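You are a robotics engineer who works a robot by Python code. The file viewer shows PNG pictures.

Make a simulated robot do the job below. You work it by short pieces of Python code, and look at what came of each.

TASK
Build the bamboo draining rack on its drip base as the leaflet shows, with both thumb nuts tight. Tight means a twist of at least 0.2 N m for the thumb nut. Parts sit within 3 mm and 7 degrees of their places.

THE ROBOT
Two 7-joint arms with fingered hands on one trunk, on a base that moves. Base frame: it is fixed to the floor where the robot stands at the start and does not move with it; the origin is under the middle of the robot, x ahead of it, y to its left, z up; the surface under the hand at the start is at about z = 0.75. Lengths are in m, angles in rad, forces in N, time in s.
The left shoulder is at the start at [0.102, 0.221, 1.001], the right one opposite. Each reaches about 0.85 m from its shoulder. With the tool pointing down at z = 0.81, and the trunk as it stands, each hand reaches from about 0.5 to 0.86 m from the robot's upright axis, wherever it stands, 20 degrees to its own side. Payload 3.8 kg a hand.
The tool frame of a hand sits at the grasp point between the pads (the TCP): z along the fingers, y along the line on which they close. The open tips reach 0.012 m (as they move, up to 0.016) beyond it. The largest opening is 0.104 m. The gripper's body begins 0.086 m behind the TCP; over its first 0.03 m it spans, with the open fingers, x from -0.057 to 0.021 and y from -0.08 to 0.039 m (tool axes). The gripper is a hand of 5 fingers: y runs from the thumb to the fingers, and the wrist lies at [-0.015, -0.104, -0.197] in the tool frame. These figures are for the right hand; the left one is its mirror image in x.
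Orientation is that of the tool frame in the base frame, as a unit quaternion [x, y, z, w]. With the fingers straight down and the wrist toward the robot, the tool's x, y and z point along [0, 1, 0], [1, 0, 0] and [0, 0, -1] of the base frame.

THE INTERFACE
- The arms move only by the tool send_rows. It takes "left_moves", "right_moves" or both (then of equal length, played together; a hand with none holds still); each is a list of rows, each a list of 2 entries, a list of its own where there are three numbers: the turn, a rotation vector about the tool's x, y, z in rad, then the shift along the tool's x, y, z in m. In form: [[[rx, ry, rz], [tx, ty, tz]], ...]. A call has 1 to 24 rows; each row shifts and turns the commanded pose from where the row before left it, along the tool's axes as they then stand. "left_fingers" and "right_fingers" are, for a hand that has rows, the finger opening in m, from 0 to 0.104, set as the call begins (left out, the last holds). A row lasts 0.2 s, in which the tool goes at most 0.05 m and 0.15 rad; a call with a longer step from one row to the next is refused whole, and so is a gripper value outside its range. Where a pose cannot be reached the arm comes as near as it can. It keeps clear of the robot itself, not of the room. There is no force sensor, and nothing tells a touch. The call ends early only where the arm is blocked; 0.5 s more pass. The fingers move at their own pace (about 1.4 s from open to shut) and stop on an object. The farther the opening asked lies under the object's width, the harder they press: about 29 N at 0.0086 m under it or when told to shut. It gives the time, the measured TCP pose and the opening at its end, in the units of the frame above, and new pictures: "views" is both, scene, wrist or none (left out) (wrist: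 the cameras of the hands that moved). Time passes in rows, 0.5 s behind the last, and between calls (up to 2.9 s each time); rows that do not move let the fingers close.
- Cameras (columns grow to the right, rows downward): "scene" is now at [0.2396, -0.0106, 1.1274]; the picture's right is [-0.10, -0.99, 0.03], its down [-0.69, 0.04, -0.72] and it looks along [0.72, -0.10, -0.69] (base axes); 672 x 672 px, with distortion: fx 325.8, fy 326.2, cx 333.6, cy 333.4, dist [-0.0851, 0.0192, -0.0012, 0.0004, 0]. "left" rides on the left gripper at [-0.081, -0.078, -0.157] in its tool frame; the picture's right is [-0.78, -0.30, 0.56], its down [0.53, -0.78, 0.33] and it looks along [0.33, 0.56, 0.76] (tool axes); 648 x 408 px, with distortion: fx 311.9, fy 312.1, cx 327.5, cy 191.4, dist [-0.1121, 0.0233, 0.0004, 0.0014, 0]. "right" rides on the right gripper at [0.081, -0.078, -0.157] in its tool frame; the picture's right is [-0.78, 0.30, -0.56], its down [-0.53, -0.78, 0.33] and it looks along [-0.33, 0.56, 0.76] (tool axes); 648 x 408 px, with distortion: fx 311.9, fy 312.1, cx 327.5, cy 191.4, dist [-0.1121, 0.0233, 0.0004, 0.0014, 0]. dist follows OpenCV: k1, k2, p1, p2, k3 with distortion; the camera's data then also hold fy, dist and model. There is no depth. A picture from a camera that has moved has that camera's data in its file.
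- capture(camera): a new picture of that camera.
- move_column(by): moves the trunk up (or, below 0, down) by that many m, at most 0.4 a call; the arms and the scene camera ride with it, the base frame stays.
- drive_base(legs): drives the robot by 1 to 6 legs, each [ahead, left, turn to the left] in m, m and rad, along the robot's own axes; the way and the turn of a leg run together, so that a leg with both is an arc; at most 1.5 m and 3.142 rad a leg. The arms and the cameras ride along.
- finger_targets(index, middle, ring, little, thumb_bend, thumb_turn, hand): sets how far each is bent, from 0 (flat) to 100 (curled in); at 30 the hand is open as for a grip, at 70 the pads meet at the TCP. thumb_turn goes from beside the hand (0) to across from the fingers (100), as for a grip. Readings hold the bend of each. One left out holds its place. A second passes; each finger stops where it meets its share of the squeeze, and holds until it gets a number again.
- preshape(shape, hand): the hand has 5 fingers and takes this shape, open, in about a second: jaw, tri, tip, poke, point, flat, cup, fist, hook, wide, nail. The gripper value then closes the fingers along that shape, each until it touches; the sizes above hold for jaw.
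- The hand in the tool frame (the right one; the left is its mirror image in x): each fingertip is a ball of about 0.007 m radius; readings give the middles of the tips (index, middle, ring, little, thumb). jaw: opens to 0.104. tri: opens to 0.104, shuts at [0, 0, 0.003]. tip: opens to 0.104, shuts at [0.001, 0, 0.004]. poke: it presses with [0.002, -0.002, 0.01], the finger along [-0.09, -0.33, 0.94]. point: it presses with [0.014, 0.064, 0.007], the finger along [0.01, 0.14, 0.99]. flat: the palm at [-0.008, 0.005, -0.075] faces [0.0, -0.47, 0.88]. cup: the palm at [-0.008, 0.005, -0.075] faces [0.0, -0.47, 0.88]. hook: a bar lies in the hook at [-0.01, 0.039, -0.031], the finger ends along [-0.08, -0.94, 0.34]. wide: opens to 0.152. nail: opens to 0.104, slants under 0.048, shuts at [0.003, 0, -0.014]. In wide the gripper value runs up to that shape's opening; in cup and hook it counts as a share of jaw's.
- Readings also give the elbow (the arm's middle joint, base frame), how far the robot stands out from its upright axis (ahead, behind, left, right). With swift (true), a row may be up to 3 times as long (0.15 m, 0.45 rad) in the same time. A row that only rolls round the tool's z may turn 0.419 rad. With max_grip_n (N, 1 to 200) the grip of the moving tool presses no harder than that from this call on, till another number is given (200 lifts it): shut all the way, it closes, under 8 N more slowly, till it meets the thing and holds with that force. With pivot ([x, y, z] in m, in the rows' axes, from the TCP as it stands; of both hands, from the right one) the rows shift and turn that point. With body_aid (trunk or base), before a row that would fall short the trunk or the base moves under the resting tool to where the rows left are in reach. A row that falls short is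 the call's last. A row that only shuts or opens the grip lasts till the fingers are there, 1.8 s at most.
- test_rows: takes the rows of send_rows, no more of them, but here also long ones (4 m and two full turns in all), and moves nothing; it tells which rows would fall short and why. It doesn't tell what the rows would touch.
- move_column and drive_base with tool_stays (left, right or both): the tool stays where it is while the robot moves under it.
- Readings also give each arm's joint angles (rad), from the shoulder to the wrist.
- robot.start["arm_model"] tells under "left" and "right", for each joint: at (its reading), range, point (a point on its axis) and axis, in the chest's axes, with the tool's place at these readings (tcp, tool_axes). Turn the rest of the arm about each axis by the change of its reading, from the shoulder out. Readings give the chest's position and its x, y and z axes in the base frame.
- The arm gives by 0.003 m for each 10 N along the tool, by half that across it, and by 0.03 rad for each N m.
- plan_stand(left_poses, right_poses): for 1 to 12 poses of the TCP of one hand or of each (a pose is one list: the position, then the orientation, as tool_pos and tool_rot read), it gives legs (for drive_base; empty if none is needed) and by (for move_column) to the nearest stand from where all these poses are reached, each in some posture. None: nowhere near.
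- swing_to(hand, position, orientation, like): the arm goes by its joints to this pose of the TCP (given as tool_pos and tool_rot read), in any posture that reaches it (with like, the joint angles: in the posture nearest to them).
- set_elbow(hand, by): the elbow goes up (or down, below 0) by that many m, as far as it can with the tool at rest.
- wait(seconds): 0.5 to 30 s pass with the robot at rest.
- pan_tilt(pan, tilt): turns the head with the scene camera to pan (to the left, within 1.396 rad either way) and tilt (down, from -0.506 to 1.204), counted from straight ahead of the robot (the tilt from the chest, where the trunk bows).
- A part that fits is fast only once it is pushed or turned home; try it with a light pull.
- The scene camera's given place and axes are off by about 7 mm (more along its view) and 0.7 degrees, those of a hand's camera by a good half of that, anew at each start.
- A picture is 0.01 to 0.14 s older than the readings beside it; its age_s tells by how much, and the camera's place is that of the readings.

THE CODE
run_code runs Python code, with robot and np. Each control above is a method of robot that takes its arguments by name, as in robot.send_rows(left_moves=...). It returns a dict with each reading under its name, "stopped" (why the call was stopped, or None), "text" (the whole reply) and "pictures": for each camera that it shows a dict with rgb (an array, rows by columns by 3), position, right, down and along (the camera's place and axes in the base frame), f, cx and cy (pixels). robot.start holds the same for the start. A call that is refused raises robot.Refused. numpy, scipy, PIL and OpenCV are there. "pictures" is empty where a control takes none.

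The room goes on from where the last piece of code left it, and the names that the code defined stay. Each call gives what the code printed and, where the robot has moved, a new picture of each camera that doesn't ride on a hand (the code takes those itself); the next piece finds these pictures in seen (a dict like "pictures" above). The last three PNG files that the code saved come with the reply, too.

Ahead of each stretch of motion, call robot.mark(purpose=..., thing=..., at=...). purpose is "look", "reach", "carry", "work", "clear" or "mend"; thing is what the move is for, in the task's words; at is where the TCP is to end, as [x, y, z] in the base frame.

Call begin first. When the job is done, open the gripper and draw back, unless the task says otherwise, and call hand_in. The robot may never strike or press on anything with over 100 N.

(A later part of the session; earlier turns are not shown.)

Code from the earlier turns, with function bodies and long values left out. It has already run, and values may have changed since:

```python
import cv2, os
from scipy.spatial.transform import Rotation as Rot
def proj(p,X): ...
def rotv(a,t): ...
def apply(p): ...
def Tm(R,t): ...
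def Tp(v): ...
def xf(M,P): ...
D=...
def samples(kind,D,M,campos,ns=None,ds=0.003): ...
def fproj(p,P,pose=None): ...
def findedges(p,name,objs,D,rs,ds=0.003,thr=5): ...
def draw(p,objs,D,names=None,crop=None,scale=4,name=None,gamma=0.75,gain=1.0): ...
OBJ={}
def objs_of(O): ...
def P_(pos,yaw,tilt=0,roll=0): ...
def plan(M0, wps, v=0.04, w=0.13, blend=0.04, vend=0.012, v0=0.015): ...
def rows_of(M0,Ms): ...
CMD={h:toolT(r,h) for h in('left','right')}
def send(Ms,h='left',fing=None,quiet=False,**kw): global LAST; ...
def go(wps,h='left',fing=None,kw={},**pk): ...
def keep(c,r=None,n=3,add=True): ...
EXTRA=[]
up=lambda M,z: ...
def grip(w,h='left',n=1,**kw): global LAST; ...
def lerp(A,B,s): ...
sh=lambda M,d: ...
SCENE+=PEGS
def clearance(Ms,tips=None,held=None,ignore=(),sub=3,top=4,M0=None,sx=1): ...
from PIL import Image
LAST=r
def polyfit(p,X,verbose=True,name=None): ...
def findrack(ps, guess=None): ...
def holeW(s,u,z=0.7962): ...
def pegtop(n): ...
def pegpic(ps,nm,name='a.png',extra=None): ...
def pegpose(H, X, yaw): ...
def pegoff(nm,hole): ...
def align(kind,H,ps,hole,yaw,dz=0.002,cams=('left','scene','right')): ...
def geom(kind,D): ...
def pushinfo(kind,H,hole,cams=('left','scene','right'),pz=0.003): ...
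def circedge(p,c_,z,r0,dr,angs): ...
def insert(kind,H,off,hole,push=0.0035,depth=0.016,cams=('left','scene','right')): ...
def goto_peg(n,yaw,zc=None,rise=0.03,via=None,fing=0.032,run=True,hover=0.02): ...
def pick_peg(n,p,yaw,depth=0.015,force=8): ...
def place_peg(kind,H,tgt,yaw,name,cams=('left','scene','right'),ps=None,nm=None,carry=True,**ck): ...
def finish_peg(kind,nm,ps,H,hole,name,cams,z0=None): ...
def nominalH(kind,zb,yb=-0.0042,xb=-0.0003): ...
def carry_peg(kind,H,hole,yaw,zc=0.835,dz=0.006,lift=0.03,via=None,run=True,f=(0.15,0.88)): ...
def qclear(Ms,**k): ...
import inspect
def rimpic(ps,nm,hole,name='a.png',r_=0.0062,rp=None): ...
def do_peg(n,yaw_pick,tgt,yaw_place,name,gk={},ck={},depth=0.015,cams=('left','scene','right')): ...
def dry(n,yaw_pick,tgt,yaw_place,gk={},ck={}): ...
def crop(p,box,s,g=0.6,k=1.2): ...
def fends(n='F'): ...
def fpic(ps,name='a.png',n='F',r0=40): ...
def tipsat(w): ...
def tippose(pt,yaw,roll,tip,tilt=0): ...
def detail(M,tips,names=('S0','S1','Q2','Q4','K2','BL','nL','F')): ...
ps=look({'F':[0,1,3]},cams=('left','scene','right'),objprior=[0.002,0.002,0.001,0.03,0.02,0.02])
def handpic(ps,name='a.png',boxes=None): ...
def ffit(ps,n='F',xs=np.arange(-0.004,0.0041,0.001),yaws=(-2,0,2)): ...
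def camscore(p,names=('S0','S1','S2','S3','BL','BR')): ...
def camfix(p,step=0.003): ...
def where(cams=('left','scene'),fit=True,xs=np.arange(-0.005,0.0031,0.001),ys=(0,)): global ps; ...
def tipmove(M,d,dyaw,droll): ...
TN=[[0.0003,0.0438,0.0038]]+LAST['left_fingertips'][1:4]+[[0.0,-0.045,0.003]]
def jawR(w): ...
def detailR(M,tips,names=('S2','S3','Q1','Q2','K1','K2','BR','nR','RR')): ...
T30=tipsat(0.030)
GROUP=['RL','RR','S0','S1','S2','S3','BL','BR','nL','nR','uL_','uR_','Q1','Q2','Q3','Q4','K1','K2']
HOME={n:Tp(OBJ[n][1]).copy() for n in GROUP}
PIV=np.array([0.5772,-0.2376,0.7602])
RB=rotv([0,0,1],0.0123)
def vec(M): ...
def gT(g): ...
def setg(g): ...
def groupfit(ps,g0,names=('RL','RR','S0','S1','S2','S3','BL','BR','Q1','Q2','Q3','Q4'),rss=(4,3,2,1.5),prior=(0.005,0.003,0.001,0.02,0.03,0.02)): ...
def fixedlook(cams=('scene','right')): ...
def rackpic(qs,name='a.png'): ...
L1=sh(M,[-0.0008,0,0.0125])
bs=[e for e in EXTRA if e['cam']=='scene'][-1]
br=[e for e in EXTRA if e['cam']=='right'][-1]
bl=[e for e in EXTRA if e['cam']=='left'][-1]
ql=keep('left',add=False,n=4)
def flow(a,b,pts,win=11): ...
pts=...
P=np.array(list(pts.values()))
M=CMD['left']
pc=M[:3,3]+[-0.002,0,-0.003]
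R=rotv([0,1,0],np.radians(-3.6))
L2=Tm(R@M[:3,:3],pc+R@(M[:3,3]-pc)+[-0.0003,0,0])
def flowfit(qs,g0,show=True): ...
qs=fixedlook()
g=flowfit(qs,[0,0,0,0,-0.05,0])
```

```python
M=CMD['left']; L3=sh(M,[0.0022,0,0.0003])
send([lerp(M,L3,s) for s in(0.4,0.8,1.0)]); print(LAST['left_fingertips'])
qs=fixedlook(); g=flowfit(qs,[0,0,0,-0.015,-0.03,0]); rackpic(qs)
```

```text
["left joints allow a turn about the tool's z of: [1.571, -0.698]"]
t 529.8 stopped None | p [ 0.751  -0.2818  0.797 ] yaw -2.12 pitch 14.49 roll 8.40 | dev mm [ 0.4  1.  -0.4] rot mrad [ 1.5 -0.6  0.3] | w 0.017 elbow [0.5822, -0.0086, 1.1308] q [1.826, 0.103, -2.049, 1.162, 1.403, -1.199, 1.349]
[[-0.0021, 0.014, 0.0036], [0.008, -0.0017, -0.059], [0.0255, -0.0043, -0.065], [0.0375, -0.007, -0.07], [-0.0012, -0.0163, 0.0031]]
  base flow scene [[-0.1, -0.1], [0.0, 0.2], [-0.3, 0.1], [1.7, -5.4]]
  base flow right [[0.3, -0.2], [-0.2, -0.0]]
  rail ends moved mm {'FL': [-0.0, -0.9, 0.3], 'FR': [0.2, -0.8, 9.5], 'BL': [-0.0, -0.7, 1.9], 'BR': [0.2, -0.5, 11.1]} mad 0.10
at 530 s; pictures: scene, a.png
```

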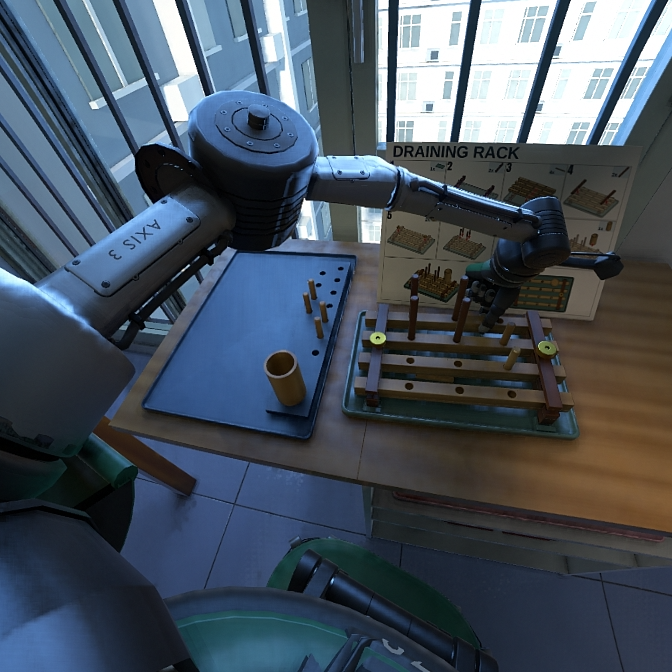

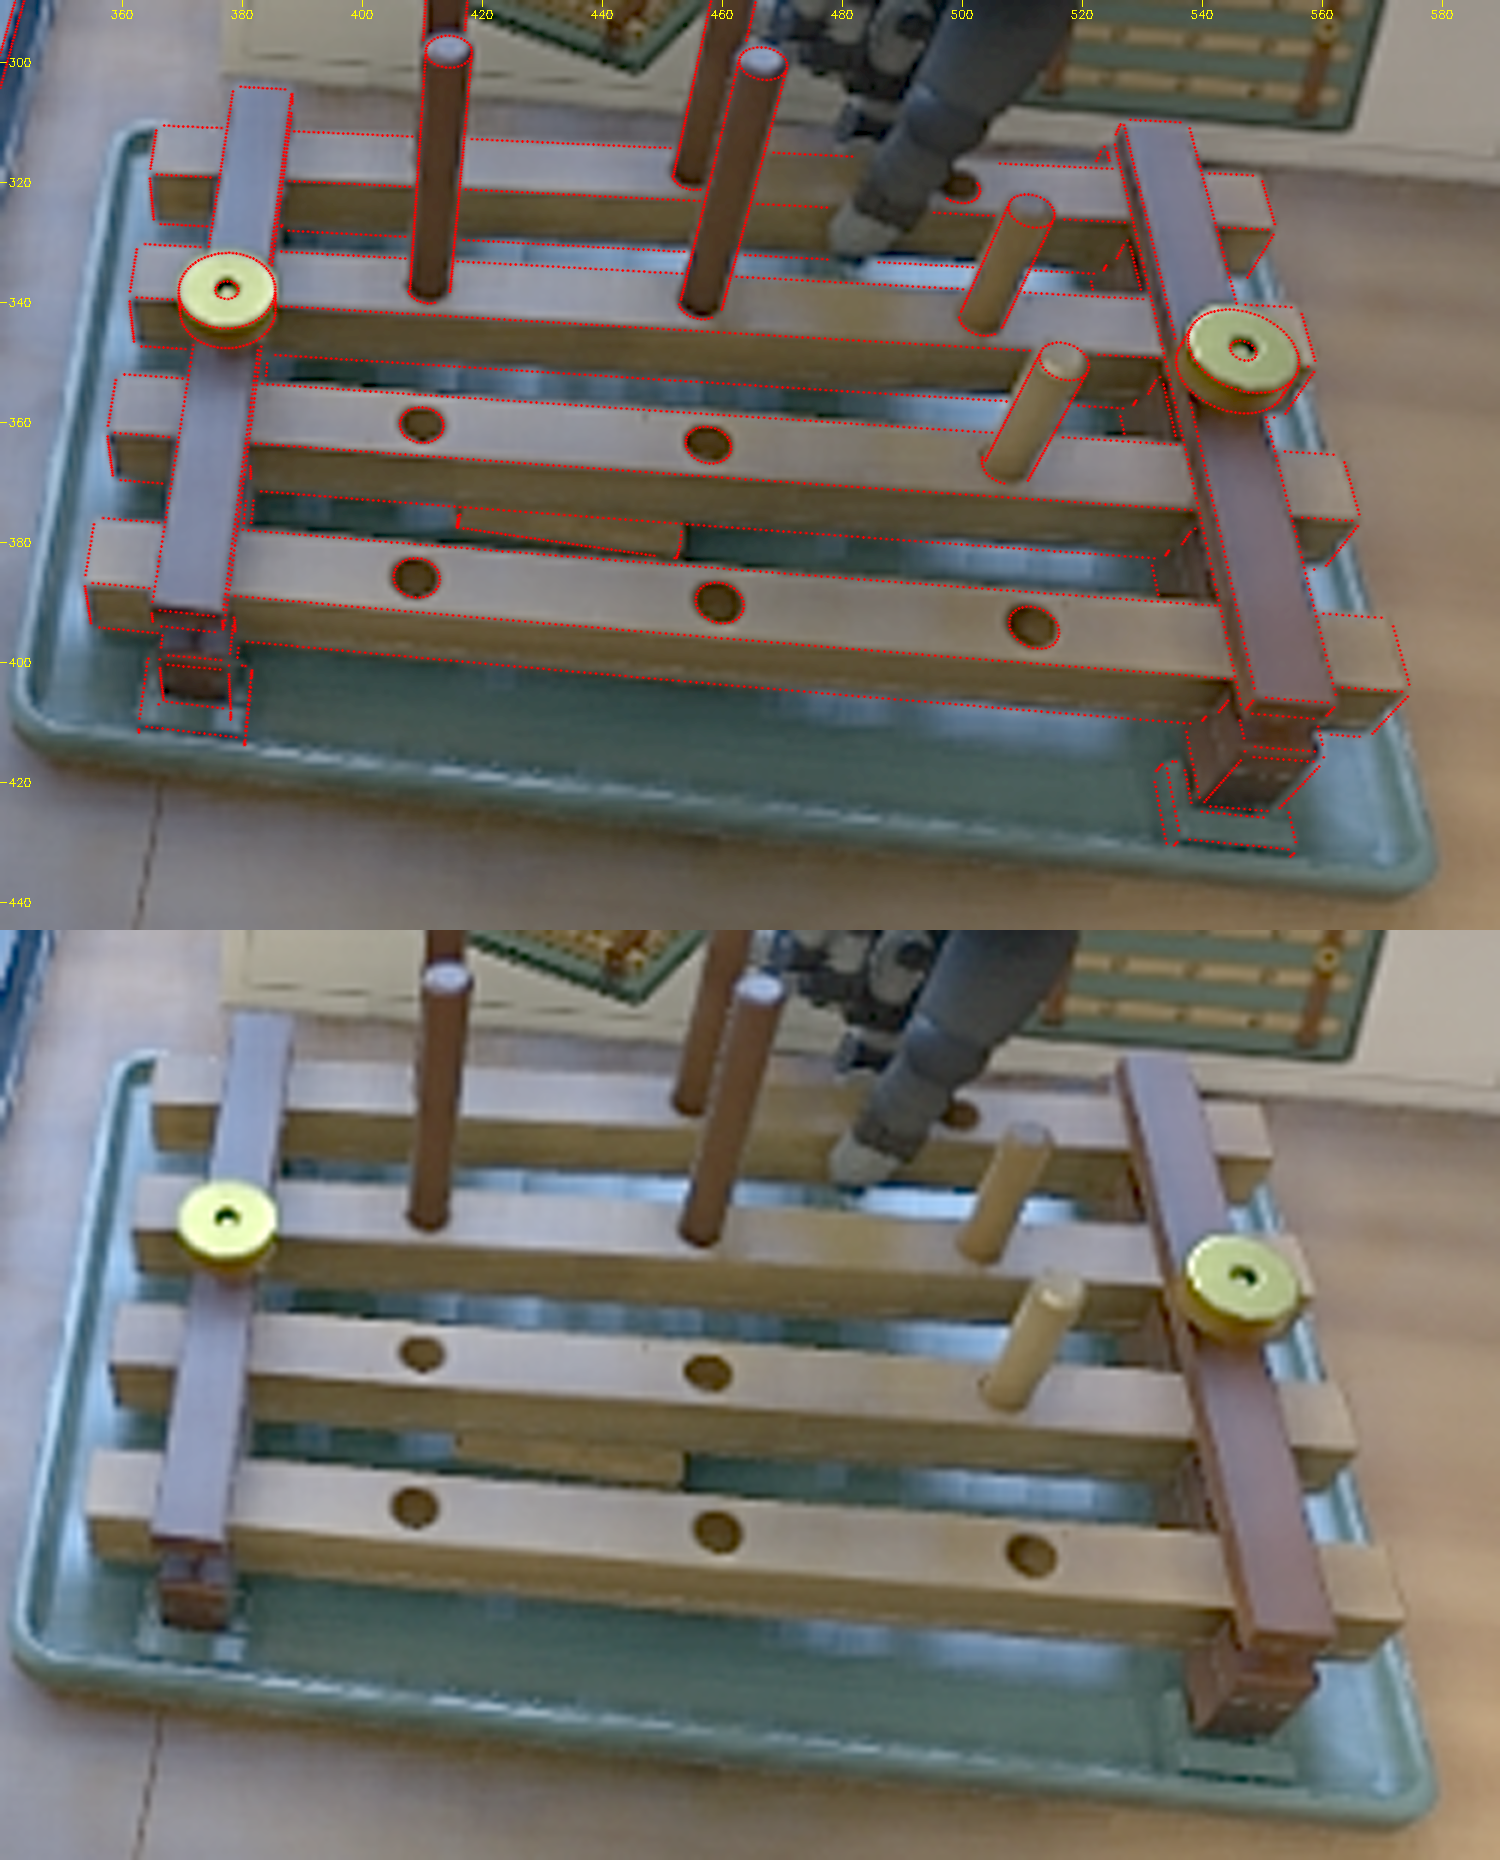

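```python
M=CMD['left']; pc=M[:3,3]+[-0.002,0,-0.003]; R=rotv([1,0,0],np.radians(4))@rotv([0,1,0],np.radians(-2))
L4=Tm(R@M[:3,:3],pc+R@(M[:3,3]-pc)+[-0.0005,0.0018,0.0])
detail(L4,LAST['left_fingertips'],names=('K1','Q1','Q2','S2'))
send([lerp(M,L4,s) for s in(0.2,0.45,0.75,1.0)]); print(LAST['left_fingertips'])
qs=fixedlook(); g=flowfit(qs,[0,0,0.002,-0.015,-0.03,0]); rackpic(qs)
```

```text
p [ 0.75   -0.2812  0.7975] yaw -1.25 pitch 12.64 roll 12.48 | K1/th 6.7, Q1/f3 11.7, S2/th 10.6
["left joints allow a turn about the tool's z of: [1.745, -0.698]"]
t 531.1 stopped None | p [ 0.7531 -0.2817  0.7973] yaw -1.17 pitch 12.54 roll 12.45 | dev mm [ 3.1 -0.5 -0.2] rot mrad [-0.5 -1.7  1.5] | w 0.0156 elbow [0.5815, -0.0205, 1.1273] q [1.812, 0.065, -2.035, 1.134, 1.353, -1.274, 1.351]
[[0.0001, 0.0145, 0.0037], [0.008, -0.0017, -0.059], [0.0255, -0.0043, -0.065], [0.0375, -0.007, -0.07], [-0.0022, -0.0155, 0.0029]]
  base flow scene [[-0.2, -0.5], [0.4, -0.3], [-0.7, -0.4], [1.2, -4.9]]
  base flow right [[-0.0, 0.0], [13.4, -8.6]]
  rail ends moved mm {'FL': [0.9, -0.8, -1.3], 'FR': [2.8, -0.8, 1.1], 'BL': [0.7, 0.7, 6.7], 'BR': [2.6, 0.7, 9.1]} mad 0.30
at 531 s; pictures: scene, a.png
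```

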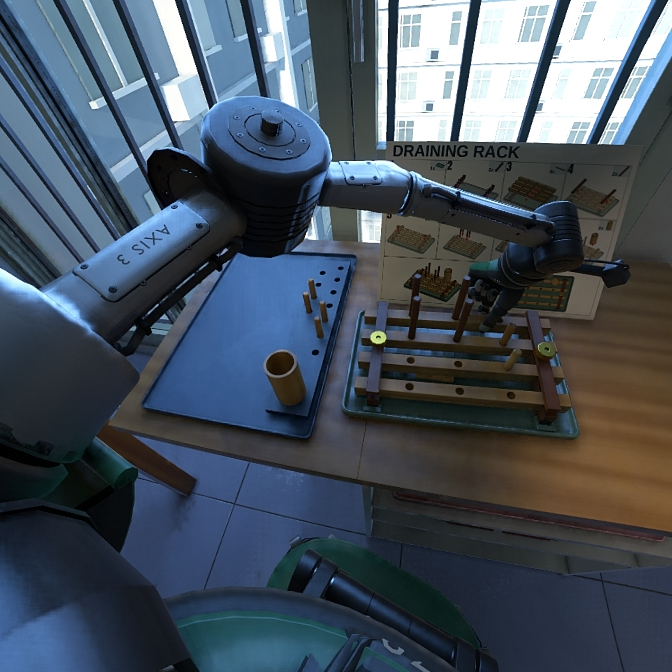

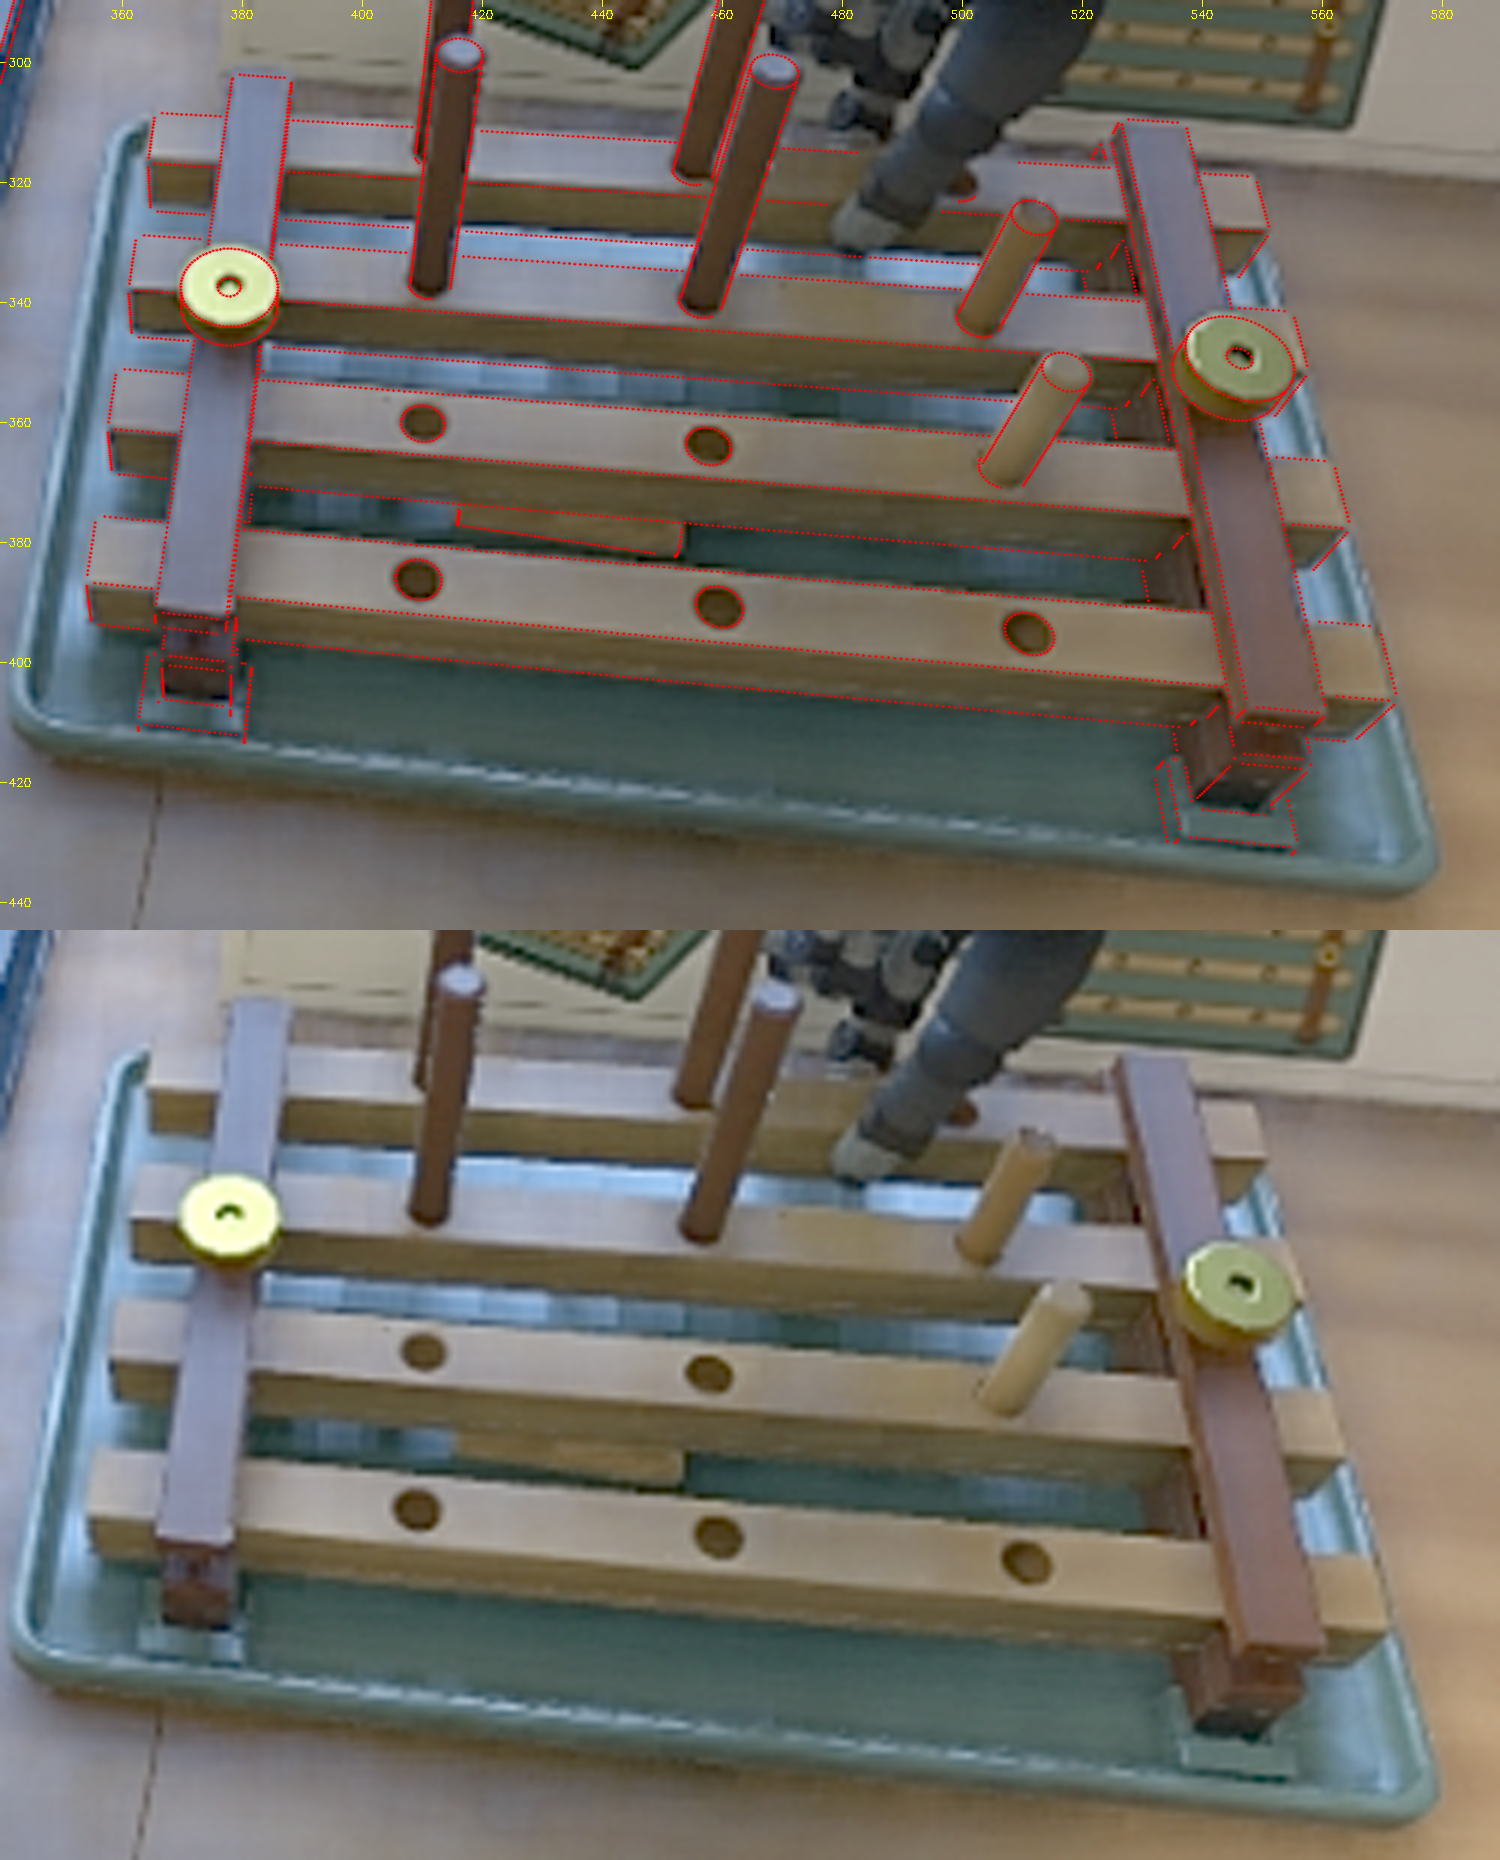

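```python
src=inspect.getsource(flowfit).replace("us=proj(a,St); us=us[ins(us)]","us=proj(a,St[:3] if a['cam']=='scene' else St[1:2])").replace("def flowfit","def flowfit")
exec(src)
print('now:'); g=flowfit(qs,g)
M=CMD['left']; L5=sh(M,[0,0,0.0028]); L6=sh(L5,[0.006,-0.002,0])
send([lerp(M,L5,0.5),L5]+[lerp(L5,L6,s) for s in(0.2,0.45,0.75,1.0)]); print(LAST['left_fingertips'])
qs=fixedlook(); g=flowfit(qs,g+[0.006,0,0,0,-0.012,-0.005]); rackpic(qs)
```

```text
now:
  base flow scene [[-0.2, -0.5], [0.4, -0.3], [-0.7, -0.4]]
  base flow right [[-0.0, 0.0]]
  rail ends moved mm {'FL': [0.4, -1.1, -0.3], 'FR': [2.8, -1.0, 1.5], 'BL': [0.2, 0.8, 8.1], 'BR': [2.6, 0.9, 9.9]} mad 0.14
["left joints allow a turn about the tool's z of: [1.571, -0.698]"]
t 532.7 stopped None | p [ 0.7574 -0.2837  0.7981] yaw -1.17 pitch 12.62 roll 12.37 | dev mm [ 1.4 -0.5 -2.2] rot mrad [-1.8 -0.3  1.9] | w 0.0155 elbow [0.5788, -0.0251, 1.123] q [1.803, 0.051, -2.028, 1.093, 1.356, -1.276, 1.325]
[[0.0001, 0.0145, 0.0037], [0.008, -0.0017, -0.059], [0.0255, -0.0043, -0.065], [0.0375, -0.007, -0.07], [-0.001, -0.0156, 0.0033]]
  base flow scene [[-0.1, -0.3], [0.5, -0.3], [0.0, -0.7]]
  base flow right [[0.1, -0.2]]
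  rail ends moved mm {'FL': [7.2, -0.9, 0.5], 'FR': [7.9, -0.9, 1.4], 'BL': [6.9, -0.4, 10.9], 'BR': [7.6, -0.4, 11.9]} mad 0.18
at 533 s; pictures: scene, a.png
```

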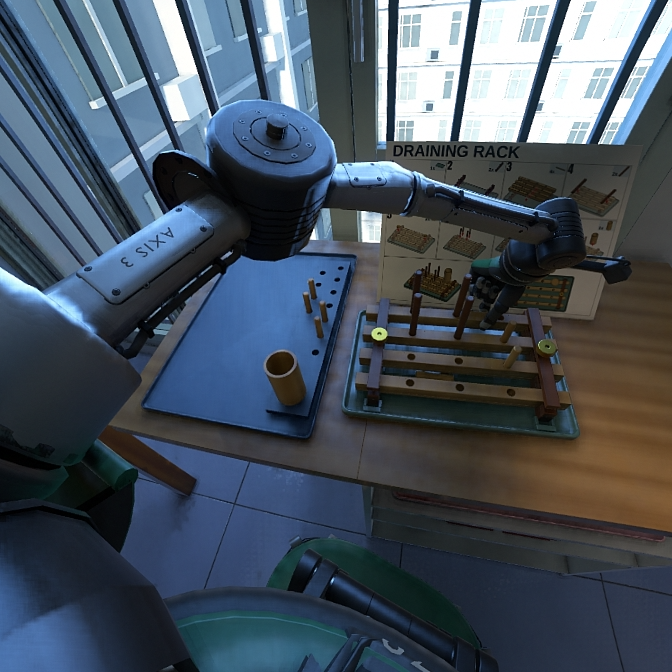

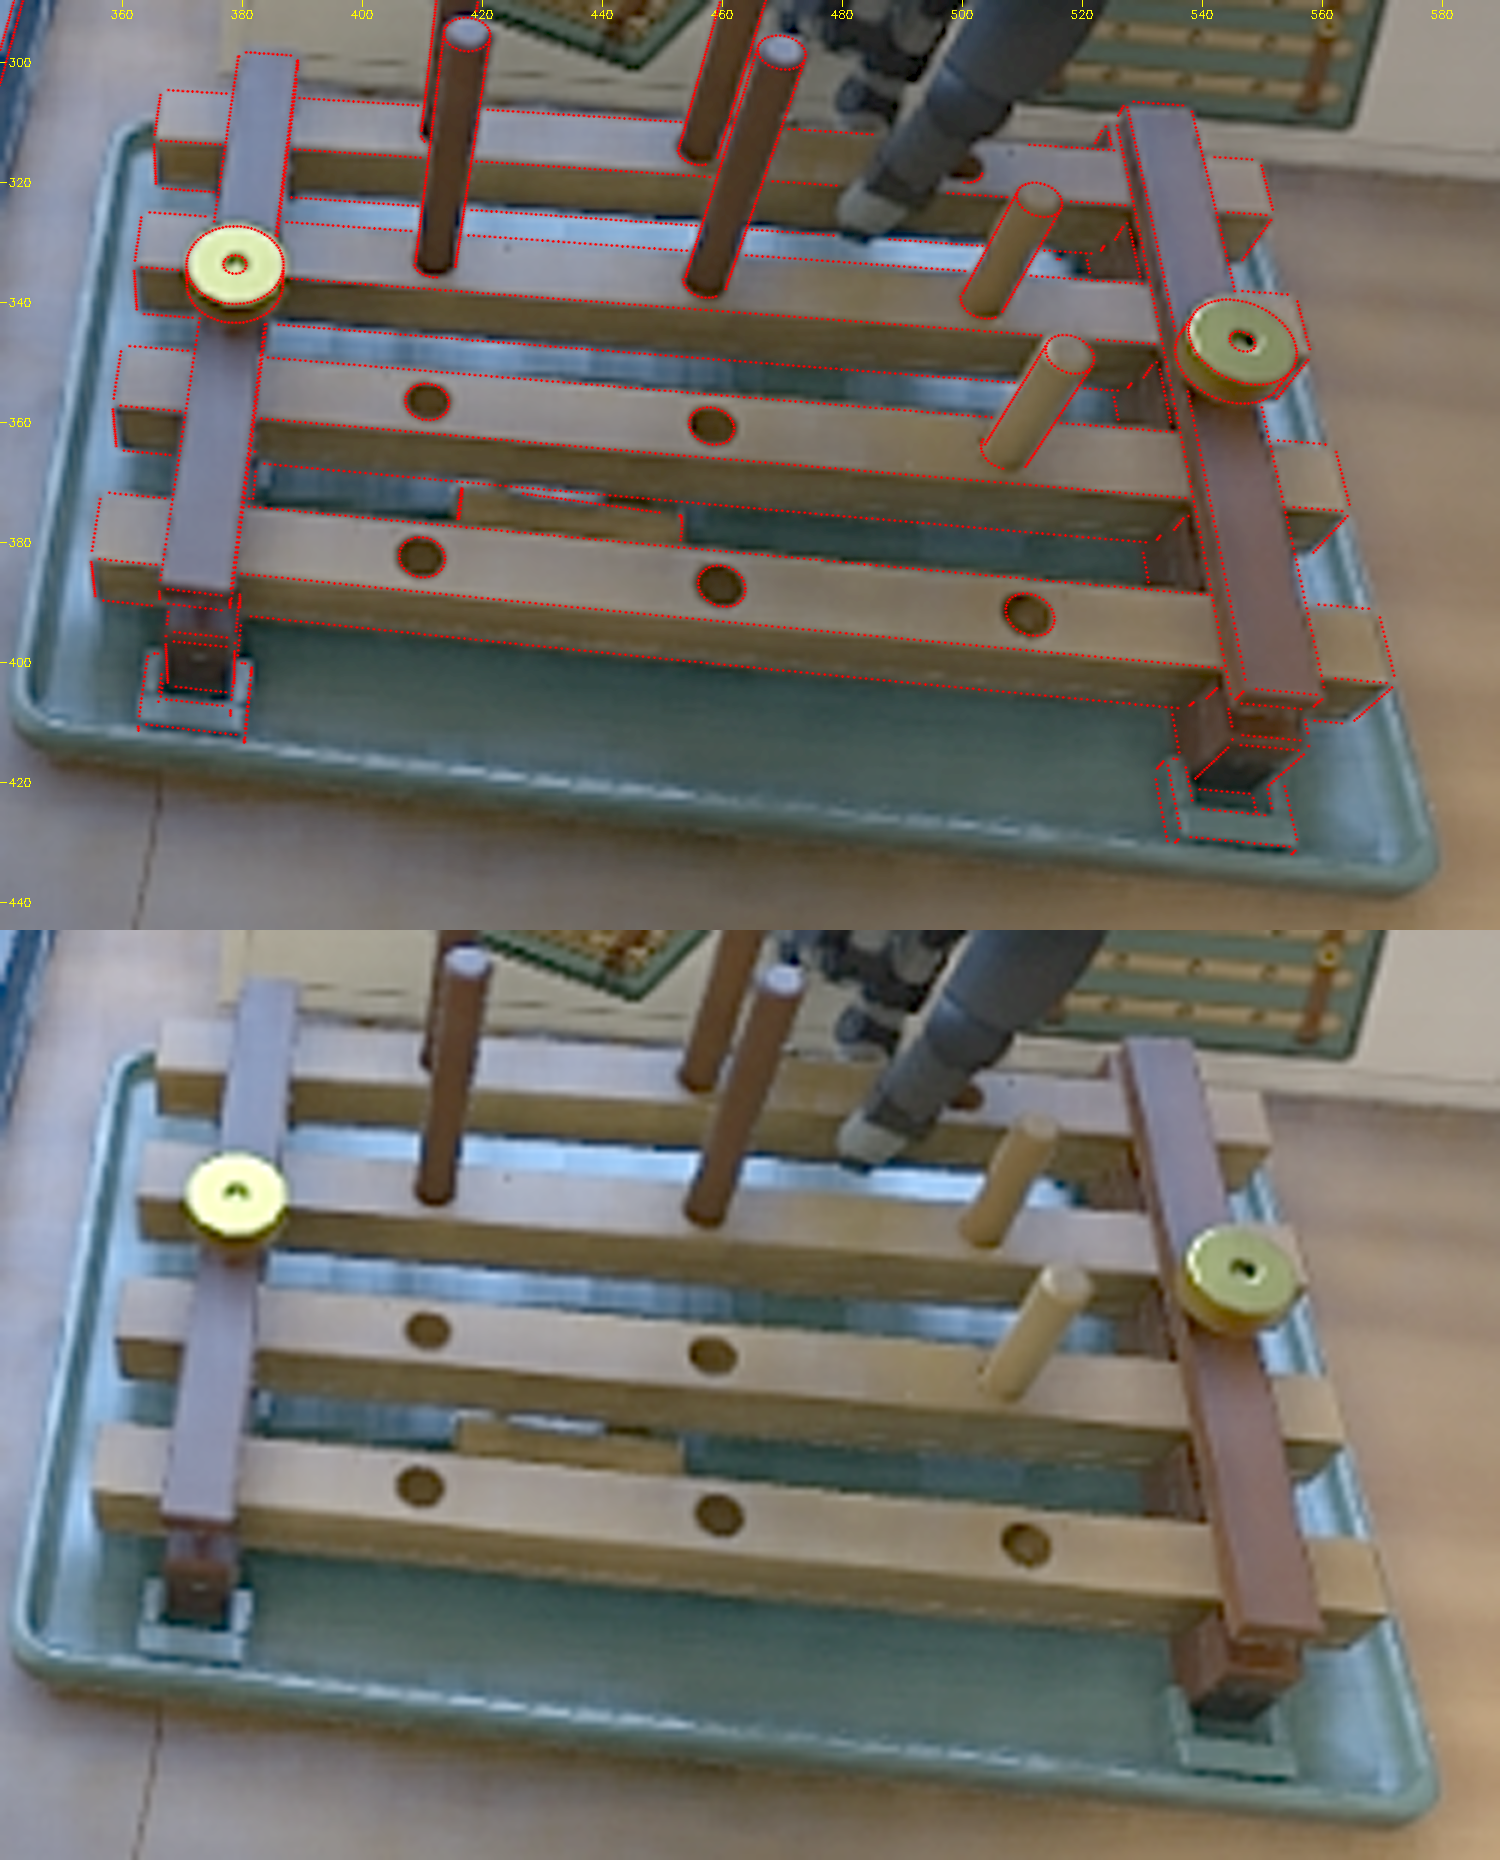

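```python
M=CMD['left']; L7=sh(M,[0.0038,-0.0006,0]); L8=sh(L7,[0.0003,0,-0.0055])
send([lerp(M,L7,s) for s in(0.3,0.7,1.0)]+[lerp(L7,L8,s) for s in(0.35,0.7,1.0)]); print(LAST['left_fingertips'])
qs=fixedlook(); g=flowfit(qs,g+[0.004,0,0,0,0.014,0]); rackpic(qs)
```

```text
["left joints allow a turn about the tool's z of: [1.571, -0.524]"]
t 534.5 stopped None | p [ 0.7623 -0.2839  0.7964] yaw -1.00 pitch 12.45 roll 12.55 | dev mm [ 2.2 -0.1  1.6] rot mrad [ 1.2 -3.5  4. ] | w 0.0155 elbow [0.5771, -0.0214, 1.1197] q [1.791, 0.044, -2.025, 1.065, 1.353, -1.269, 1.309]
[[0.0001, 0.0145, 0.0037], [0.008, -0.0017, -0.059], [0.0255, -0.0043, -0.065], [0.0375, -0.007, -0.07], [-0.001, -0.0156, 0.0033]]
  base flow scene [[-0.2, -0.7], [0.4, -0.4], [0.2, -0.7]]
  base flow right [[0.1, -0.3]]
  rail ends moved mm {'FL': [11.4, -0.7, -0.9], 'FR': [12.1, -0.7, 0.1], 'BL': [11.2, -0.2, 7.6], 'BR': [11.9, -0.1, 8.6]} mad 0.12
at 534 s; pictures: scene, a.png
```

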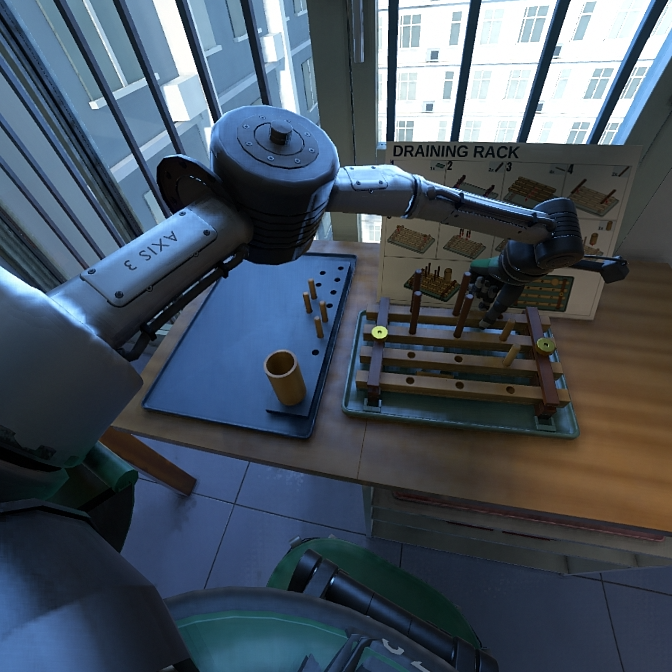

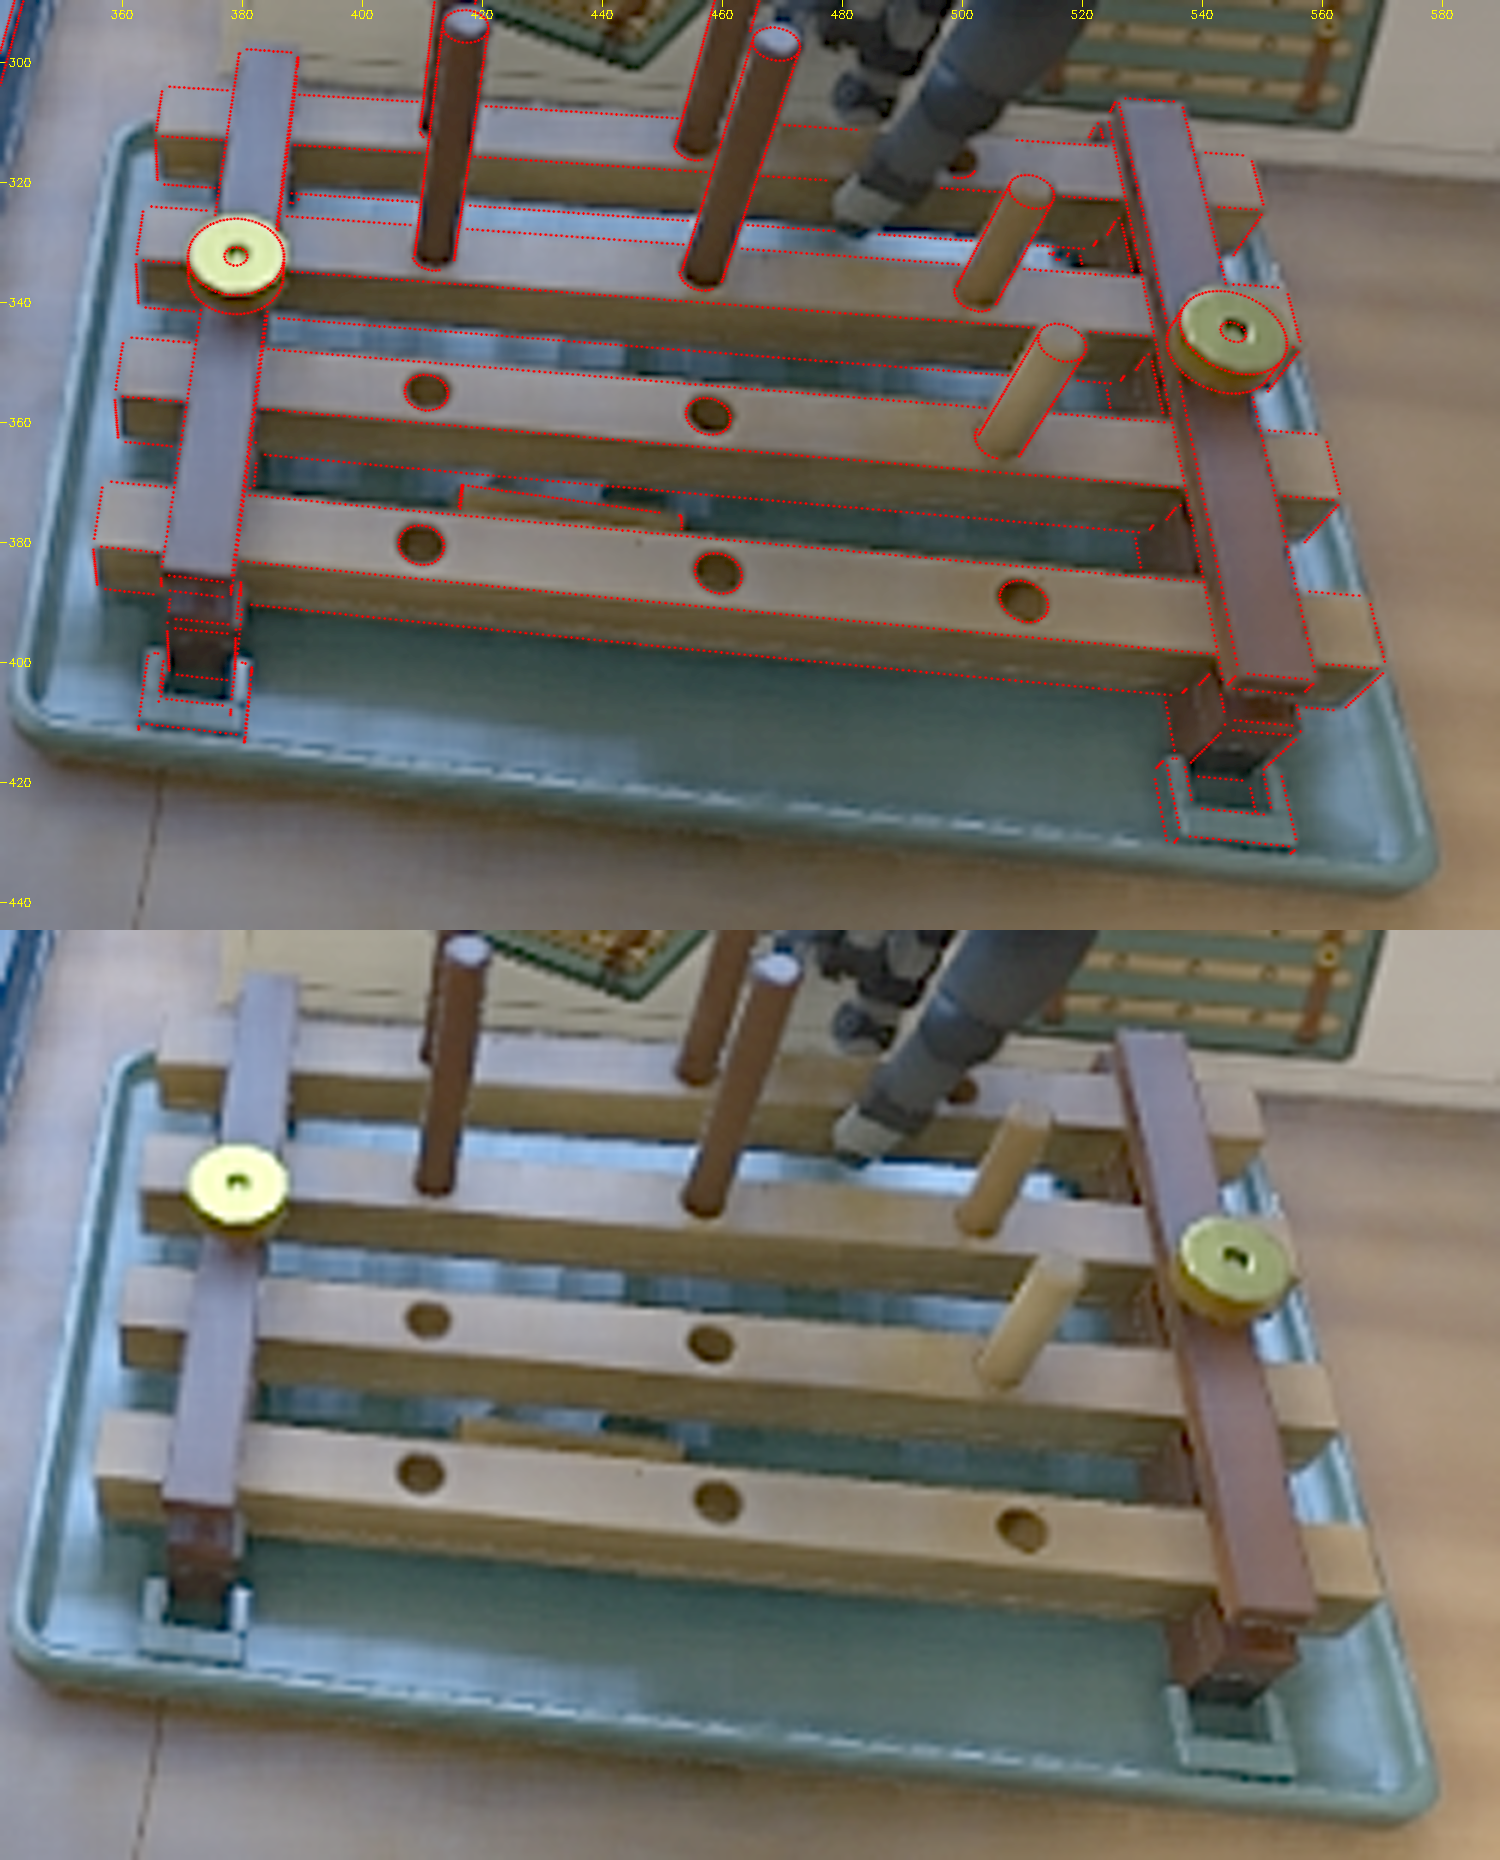

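```python
GREL=CMD['left'].copy()
g[2]+=0.0004; setg(g)
GE=tippose((0.6452,-0.2045,0.7686),-91.5,9,(0,0,0.0035)); detail(GE,TN); print(np.round(xf(GE,np.array(TN))[[0,4]],4))
M=CMD['left']; o=[0.012,0,0]
w1=[sh(M,[0,0.001,0.03]),sh(P_((0.738,-0.288,0.905),-6,-17,10),o)]
w2=[sh(P_((0.68,-0.285,0.925),-35,-10,8),o),P_((0.640,-0.225,0.865),-80,0,8),sh(up(GE,0.04),[-0.001,0.0008,0])]
Ms=plan(M,w1+w2,v=0.035,w=0.14,blend=0.015,vend=0.006,v0=0.008); k=[i for i,m in enumerate(Ms) if m[0,3]<0.705][0]; print(len(Ms),k)
clearance(Ms[1:k+1],tips=T30,top=4); clearance(Ms[k:],tips=TN,top=4); print(robot.test_rows(left_moves=rows_of(M,Ms[:22]+[GE]))['text'].split('\n')[0])
```

```text
p [ 0.6447 -0.2045  0.7721] yaw -91.50 pitch 0.00 roll 9.00 | S0/f0 6.6, S0/th 6.8, S1/f0 2.3, S1/f2 4.7, S1/th -1.8, F/f0 7.2, F/th 7.1
[[ 0.6444 -0.2483  0.7684]
 [ 0.6463 -0.1595  0.7691]]
17 6
  clearance mm [(14.0, 'Q1', 'f3', 0.0), (16.0, 'S3', 'f0', 0.0), (18.4, 'K1', 'th', 0.0), (29.3, 'S2', 'th', 0.0)]
  clearance mm [(5.1, 'S1', 'th', 1.0), (14.6, 'S0', 'f0', 1.0), (18.9, 'Q2', 'f3', 0.83), (31.0, 'K2', 'f0', 0.57)]
every row is in reach
at 534 s; pictures: scene
```

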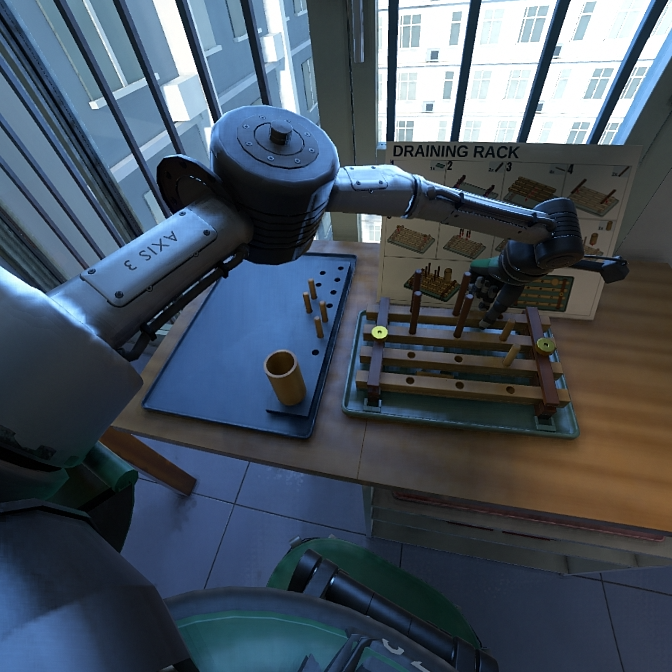

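```python
GE=tippose((0.6451,-0.2045,0.7686),-91.2,15,(0,0,0.0035)); detail(GE,TN)
HV=sh(up(GE,0.04),[-0.0055,0.0008,0]); w2=[sh(P_((0.68,-0.285,0.925),-35,-10,10),o),P_((0.638,-0.225,0.865),-80,0,13),HV]
Ms=plan(M,w1+w2,v=0.035,w=0.14,blend=0.015,vend=0.006,v0=0.008); k=[i for i,m in enumerate(Ms) if m[0,3]<0.705][0]
clearance(Ms[1:k+1],tips=T30,top=3); clearance(Ms[k:],tips=TN,top=3)
robot.mark(purpose='mend',thing='short peg',at=[float(v) for v in GE[:3,3]])
grip(0.030)
send(Ms[:k],quiet=True); send(Ms[k:],fing=0.074)
qs=fixedlook(); g=flowfit(qs,g); g[2]+=0.0004; setg(g)
where(cams=('left','scene'),xs=(-0.002,-0.001,0,0.001,0.002)); handpic(ps,'a.png')
```

```text
p [ 0.6442 -0.2045  0.772 ] yaw -91.20 pitch 0.00 roll 15.00 | S0/f0 3.3, S0/th 3.2, S1/f0 2.8, S1/f2 6.6, S1/th -0.3, F/f0 7.2, F/th 7.1
  clearance mm [(14.0, 'Q1', 'f3', 0.0), (16.3, 'S3', 'f0', 0.0), (18.6, 'K1', 'th', 0.0)]
  clearance mm [(8.0, 'S1', 'th', 1.0), (10.9, 'S0', 'f0', 1.0), (27.1, 'Q2', 'f3', 0.77)]
t 536.0 stopped None | p [ 0.7606 -0.2849  0.7963] yaw -0.99 pitch 12.69 roll 12.47 | dev mm [ 0.5 -1.1  1.5] rot mrad [-0.1  0.7  4.6] | w 0.0295 elbow [0.5774, -0.0278, 1.121] q [1.789, 0.044, -2.025, 1.065, 1.356, -1.271, 1.307]
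[[0.0002, 0.022, 0.0037], [0.008, -0.003, -0.0514], [0.0251, -0.0065, -0.0572], [0.0356, -0.0091, -0.0642], [-0.0001, -0.0245, 0.0026]]
["left joints allow a turn about the tool's z of: [1.745, -1.396]"]
["left joints allow a turn about the tool's z of: [0.0, -2.618]"]
t 540.4 stopped None | p [ 0.6394 -0.204   0.812 ] yaw -91.18 pitch -0.19 roll 14.95 | dev mm [ 0.7 -0.3  0. ] rot mrad [-3.3  1.   0.3] | w 0.0768 elbow [0.5667, 0.1982, 1.1476] q [1.929, 0.815, -2.135, 2.077, 1.093, -0.496, 0.143]
  base flow scene [[-0.2, -0.2], [-0.3, 0.4], [2.1, -61.0]]
  base flow right [[0.3, -0.3]]
  rail ends moved mm {'FL': [11.3, -0.5, 1.2], 'FR': [12.6, -0.4, -1.4], 'BL': [10.9, 0.4, 13.4], 'BR': [12.2, 0.4, 10.8]} mad 0.38
  score 0.87 [ 0.5 -0.6 -1.1 -0.5 -0.7  8.2]
  tool p [ 0.6371 -0.2055  0.8123] yaw -91.38 pitch 0.04 roll 15.26 tips [0.0, 0.0438, 0.0038] [-0.0003, -0.0463, 0.0022] world index [ 0.6371 -0.2493  0.8086] thumb [ 0.6385 -0.1592  0.8101]
  peg ends [[0.6456, -0.2347, 0.7658], [0.6478, -0.1732, 0.7658]] skew -2.0 [(0.71, 51), (0.93, 55)]
at 540 s; pictures: scene, b.png, a.png
```

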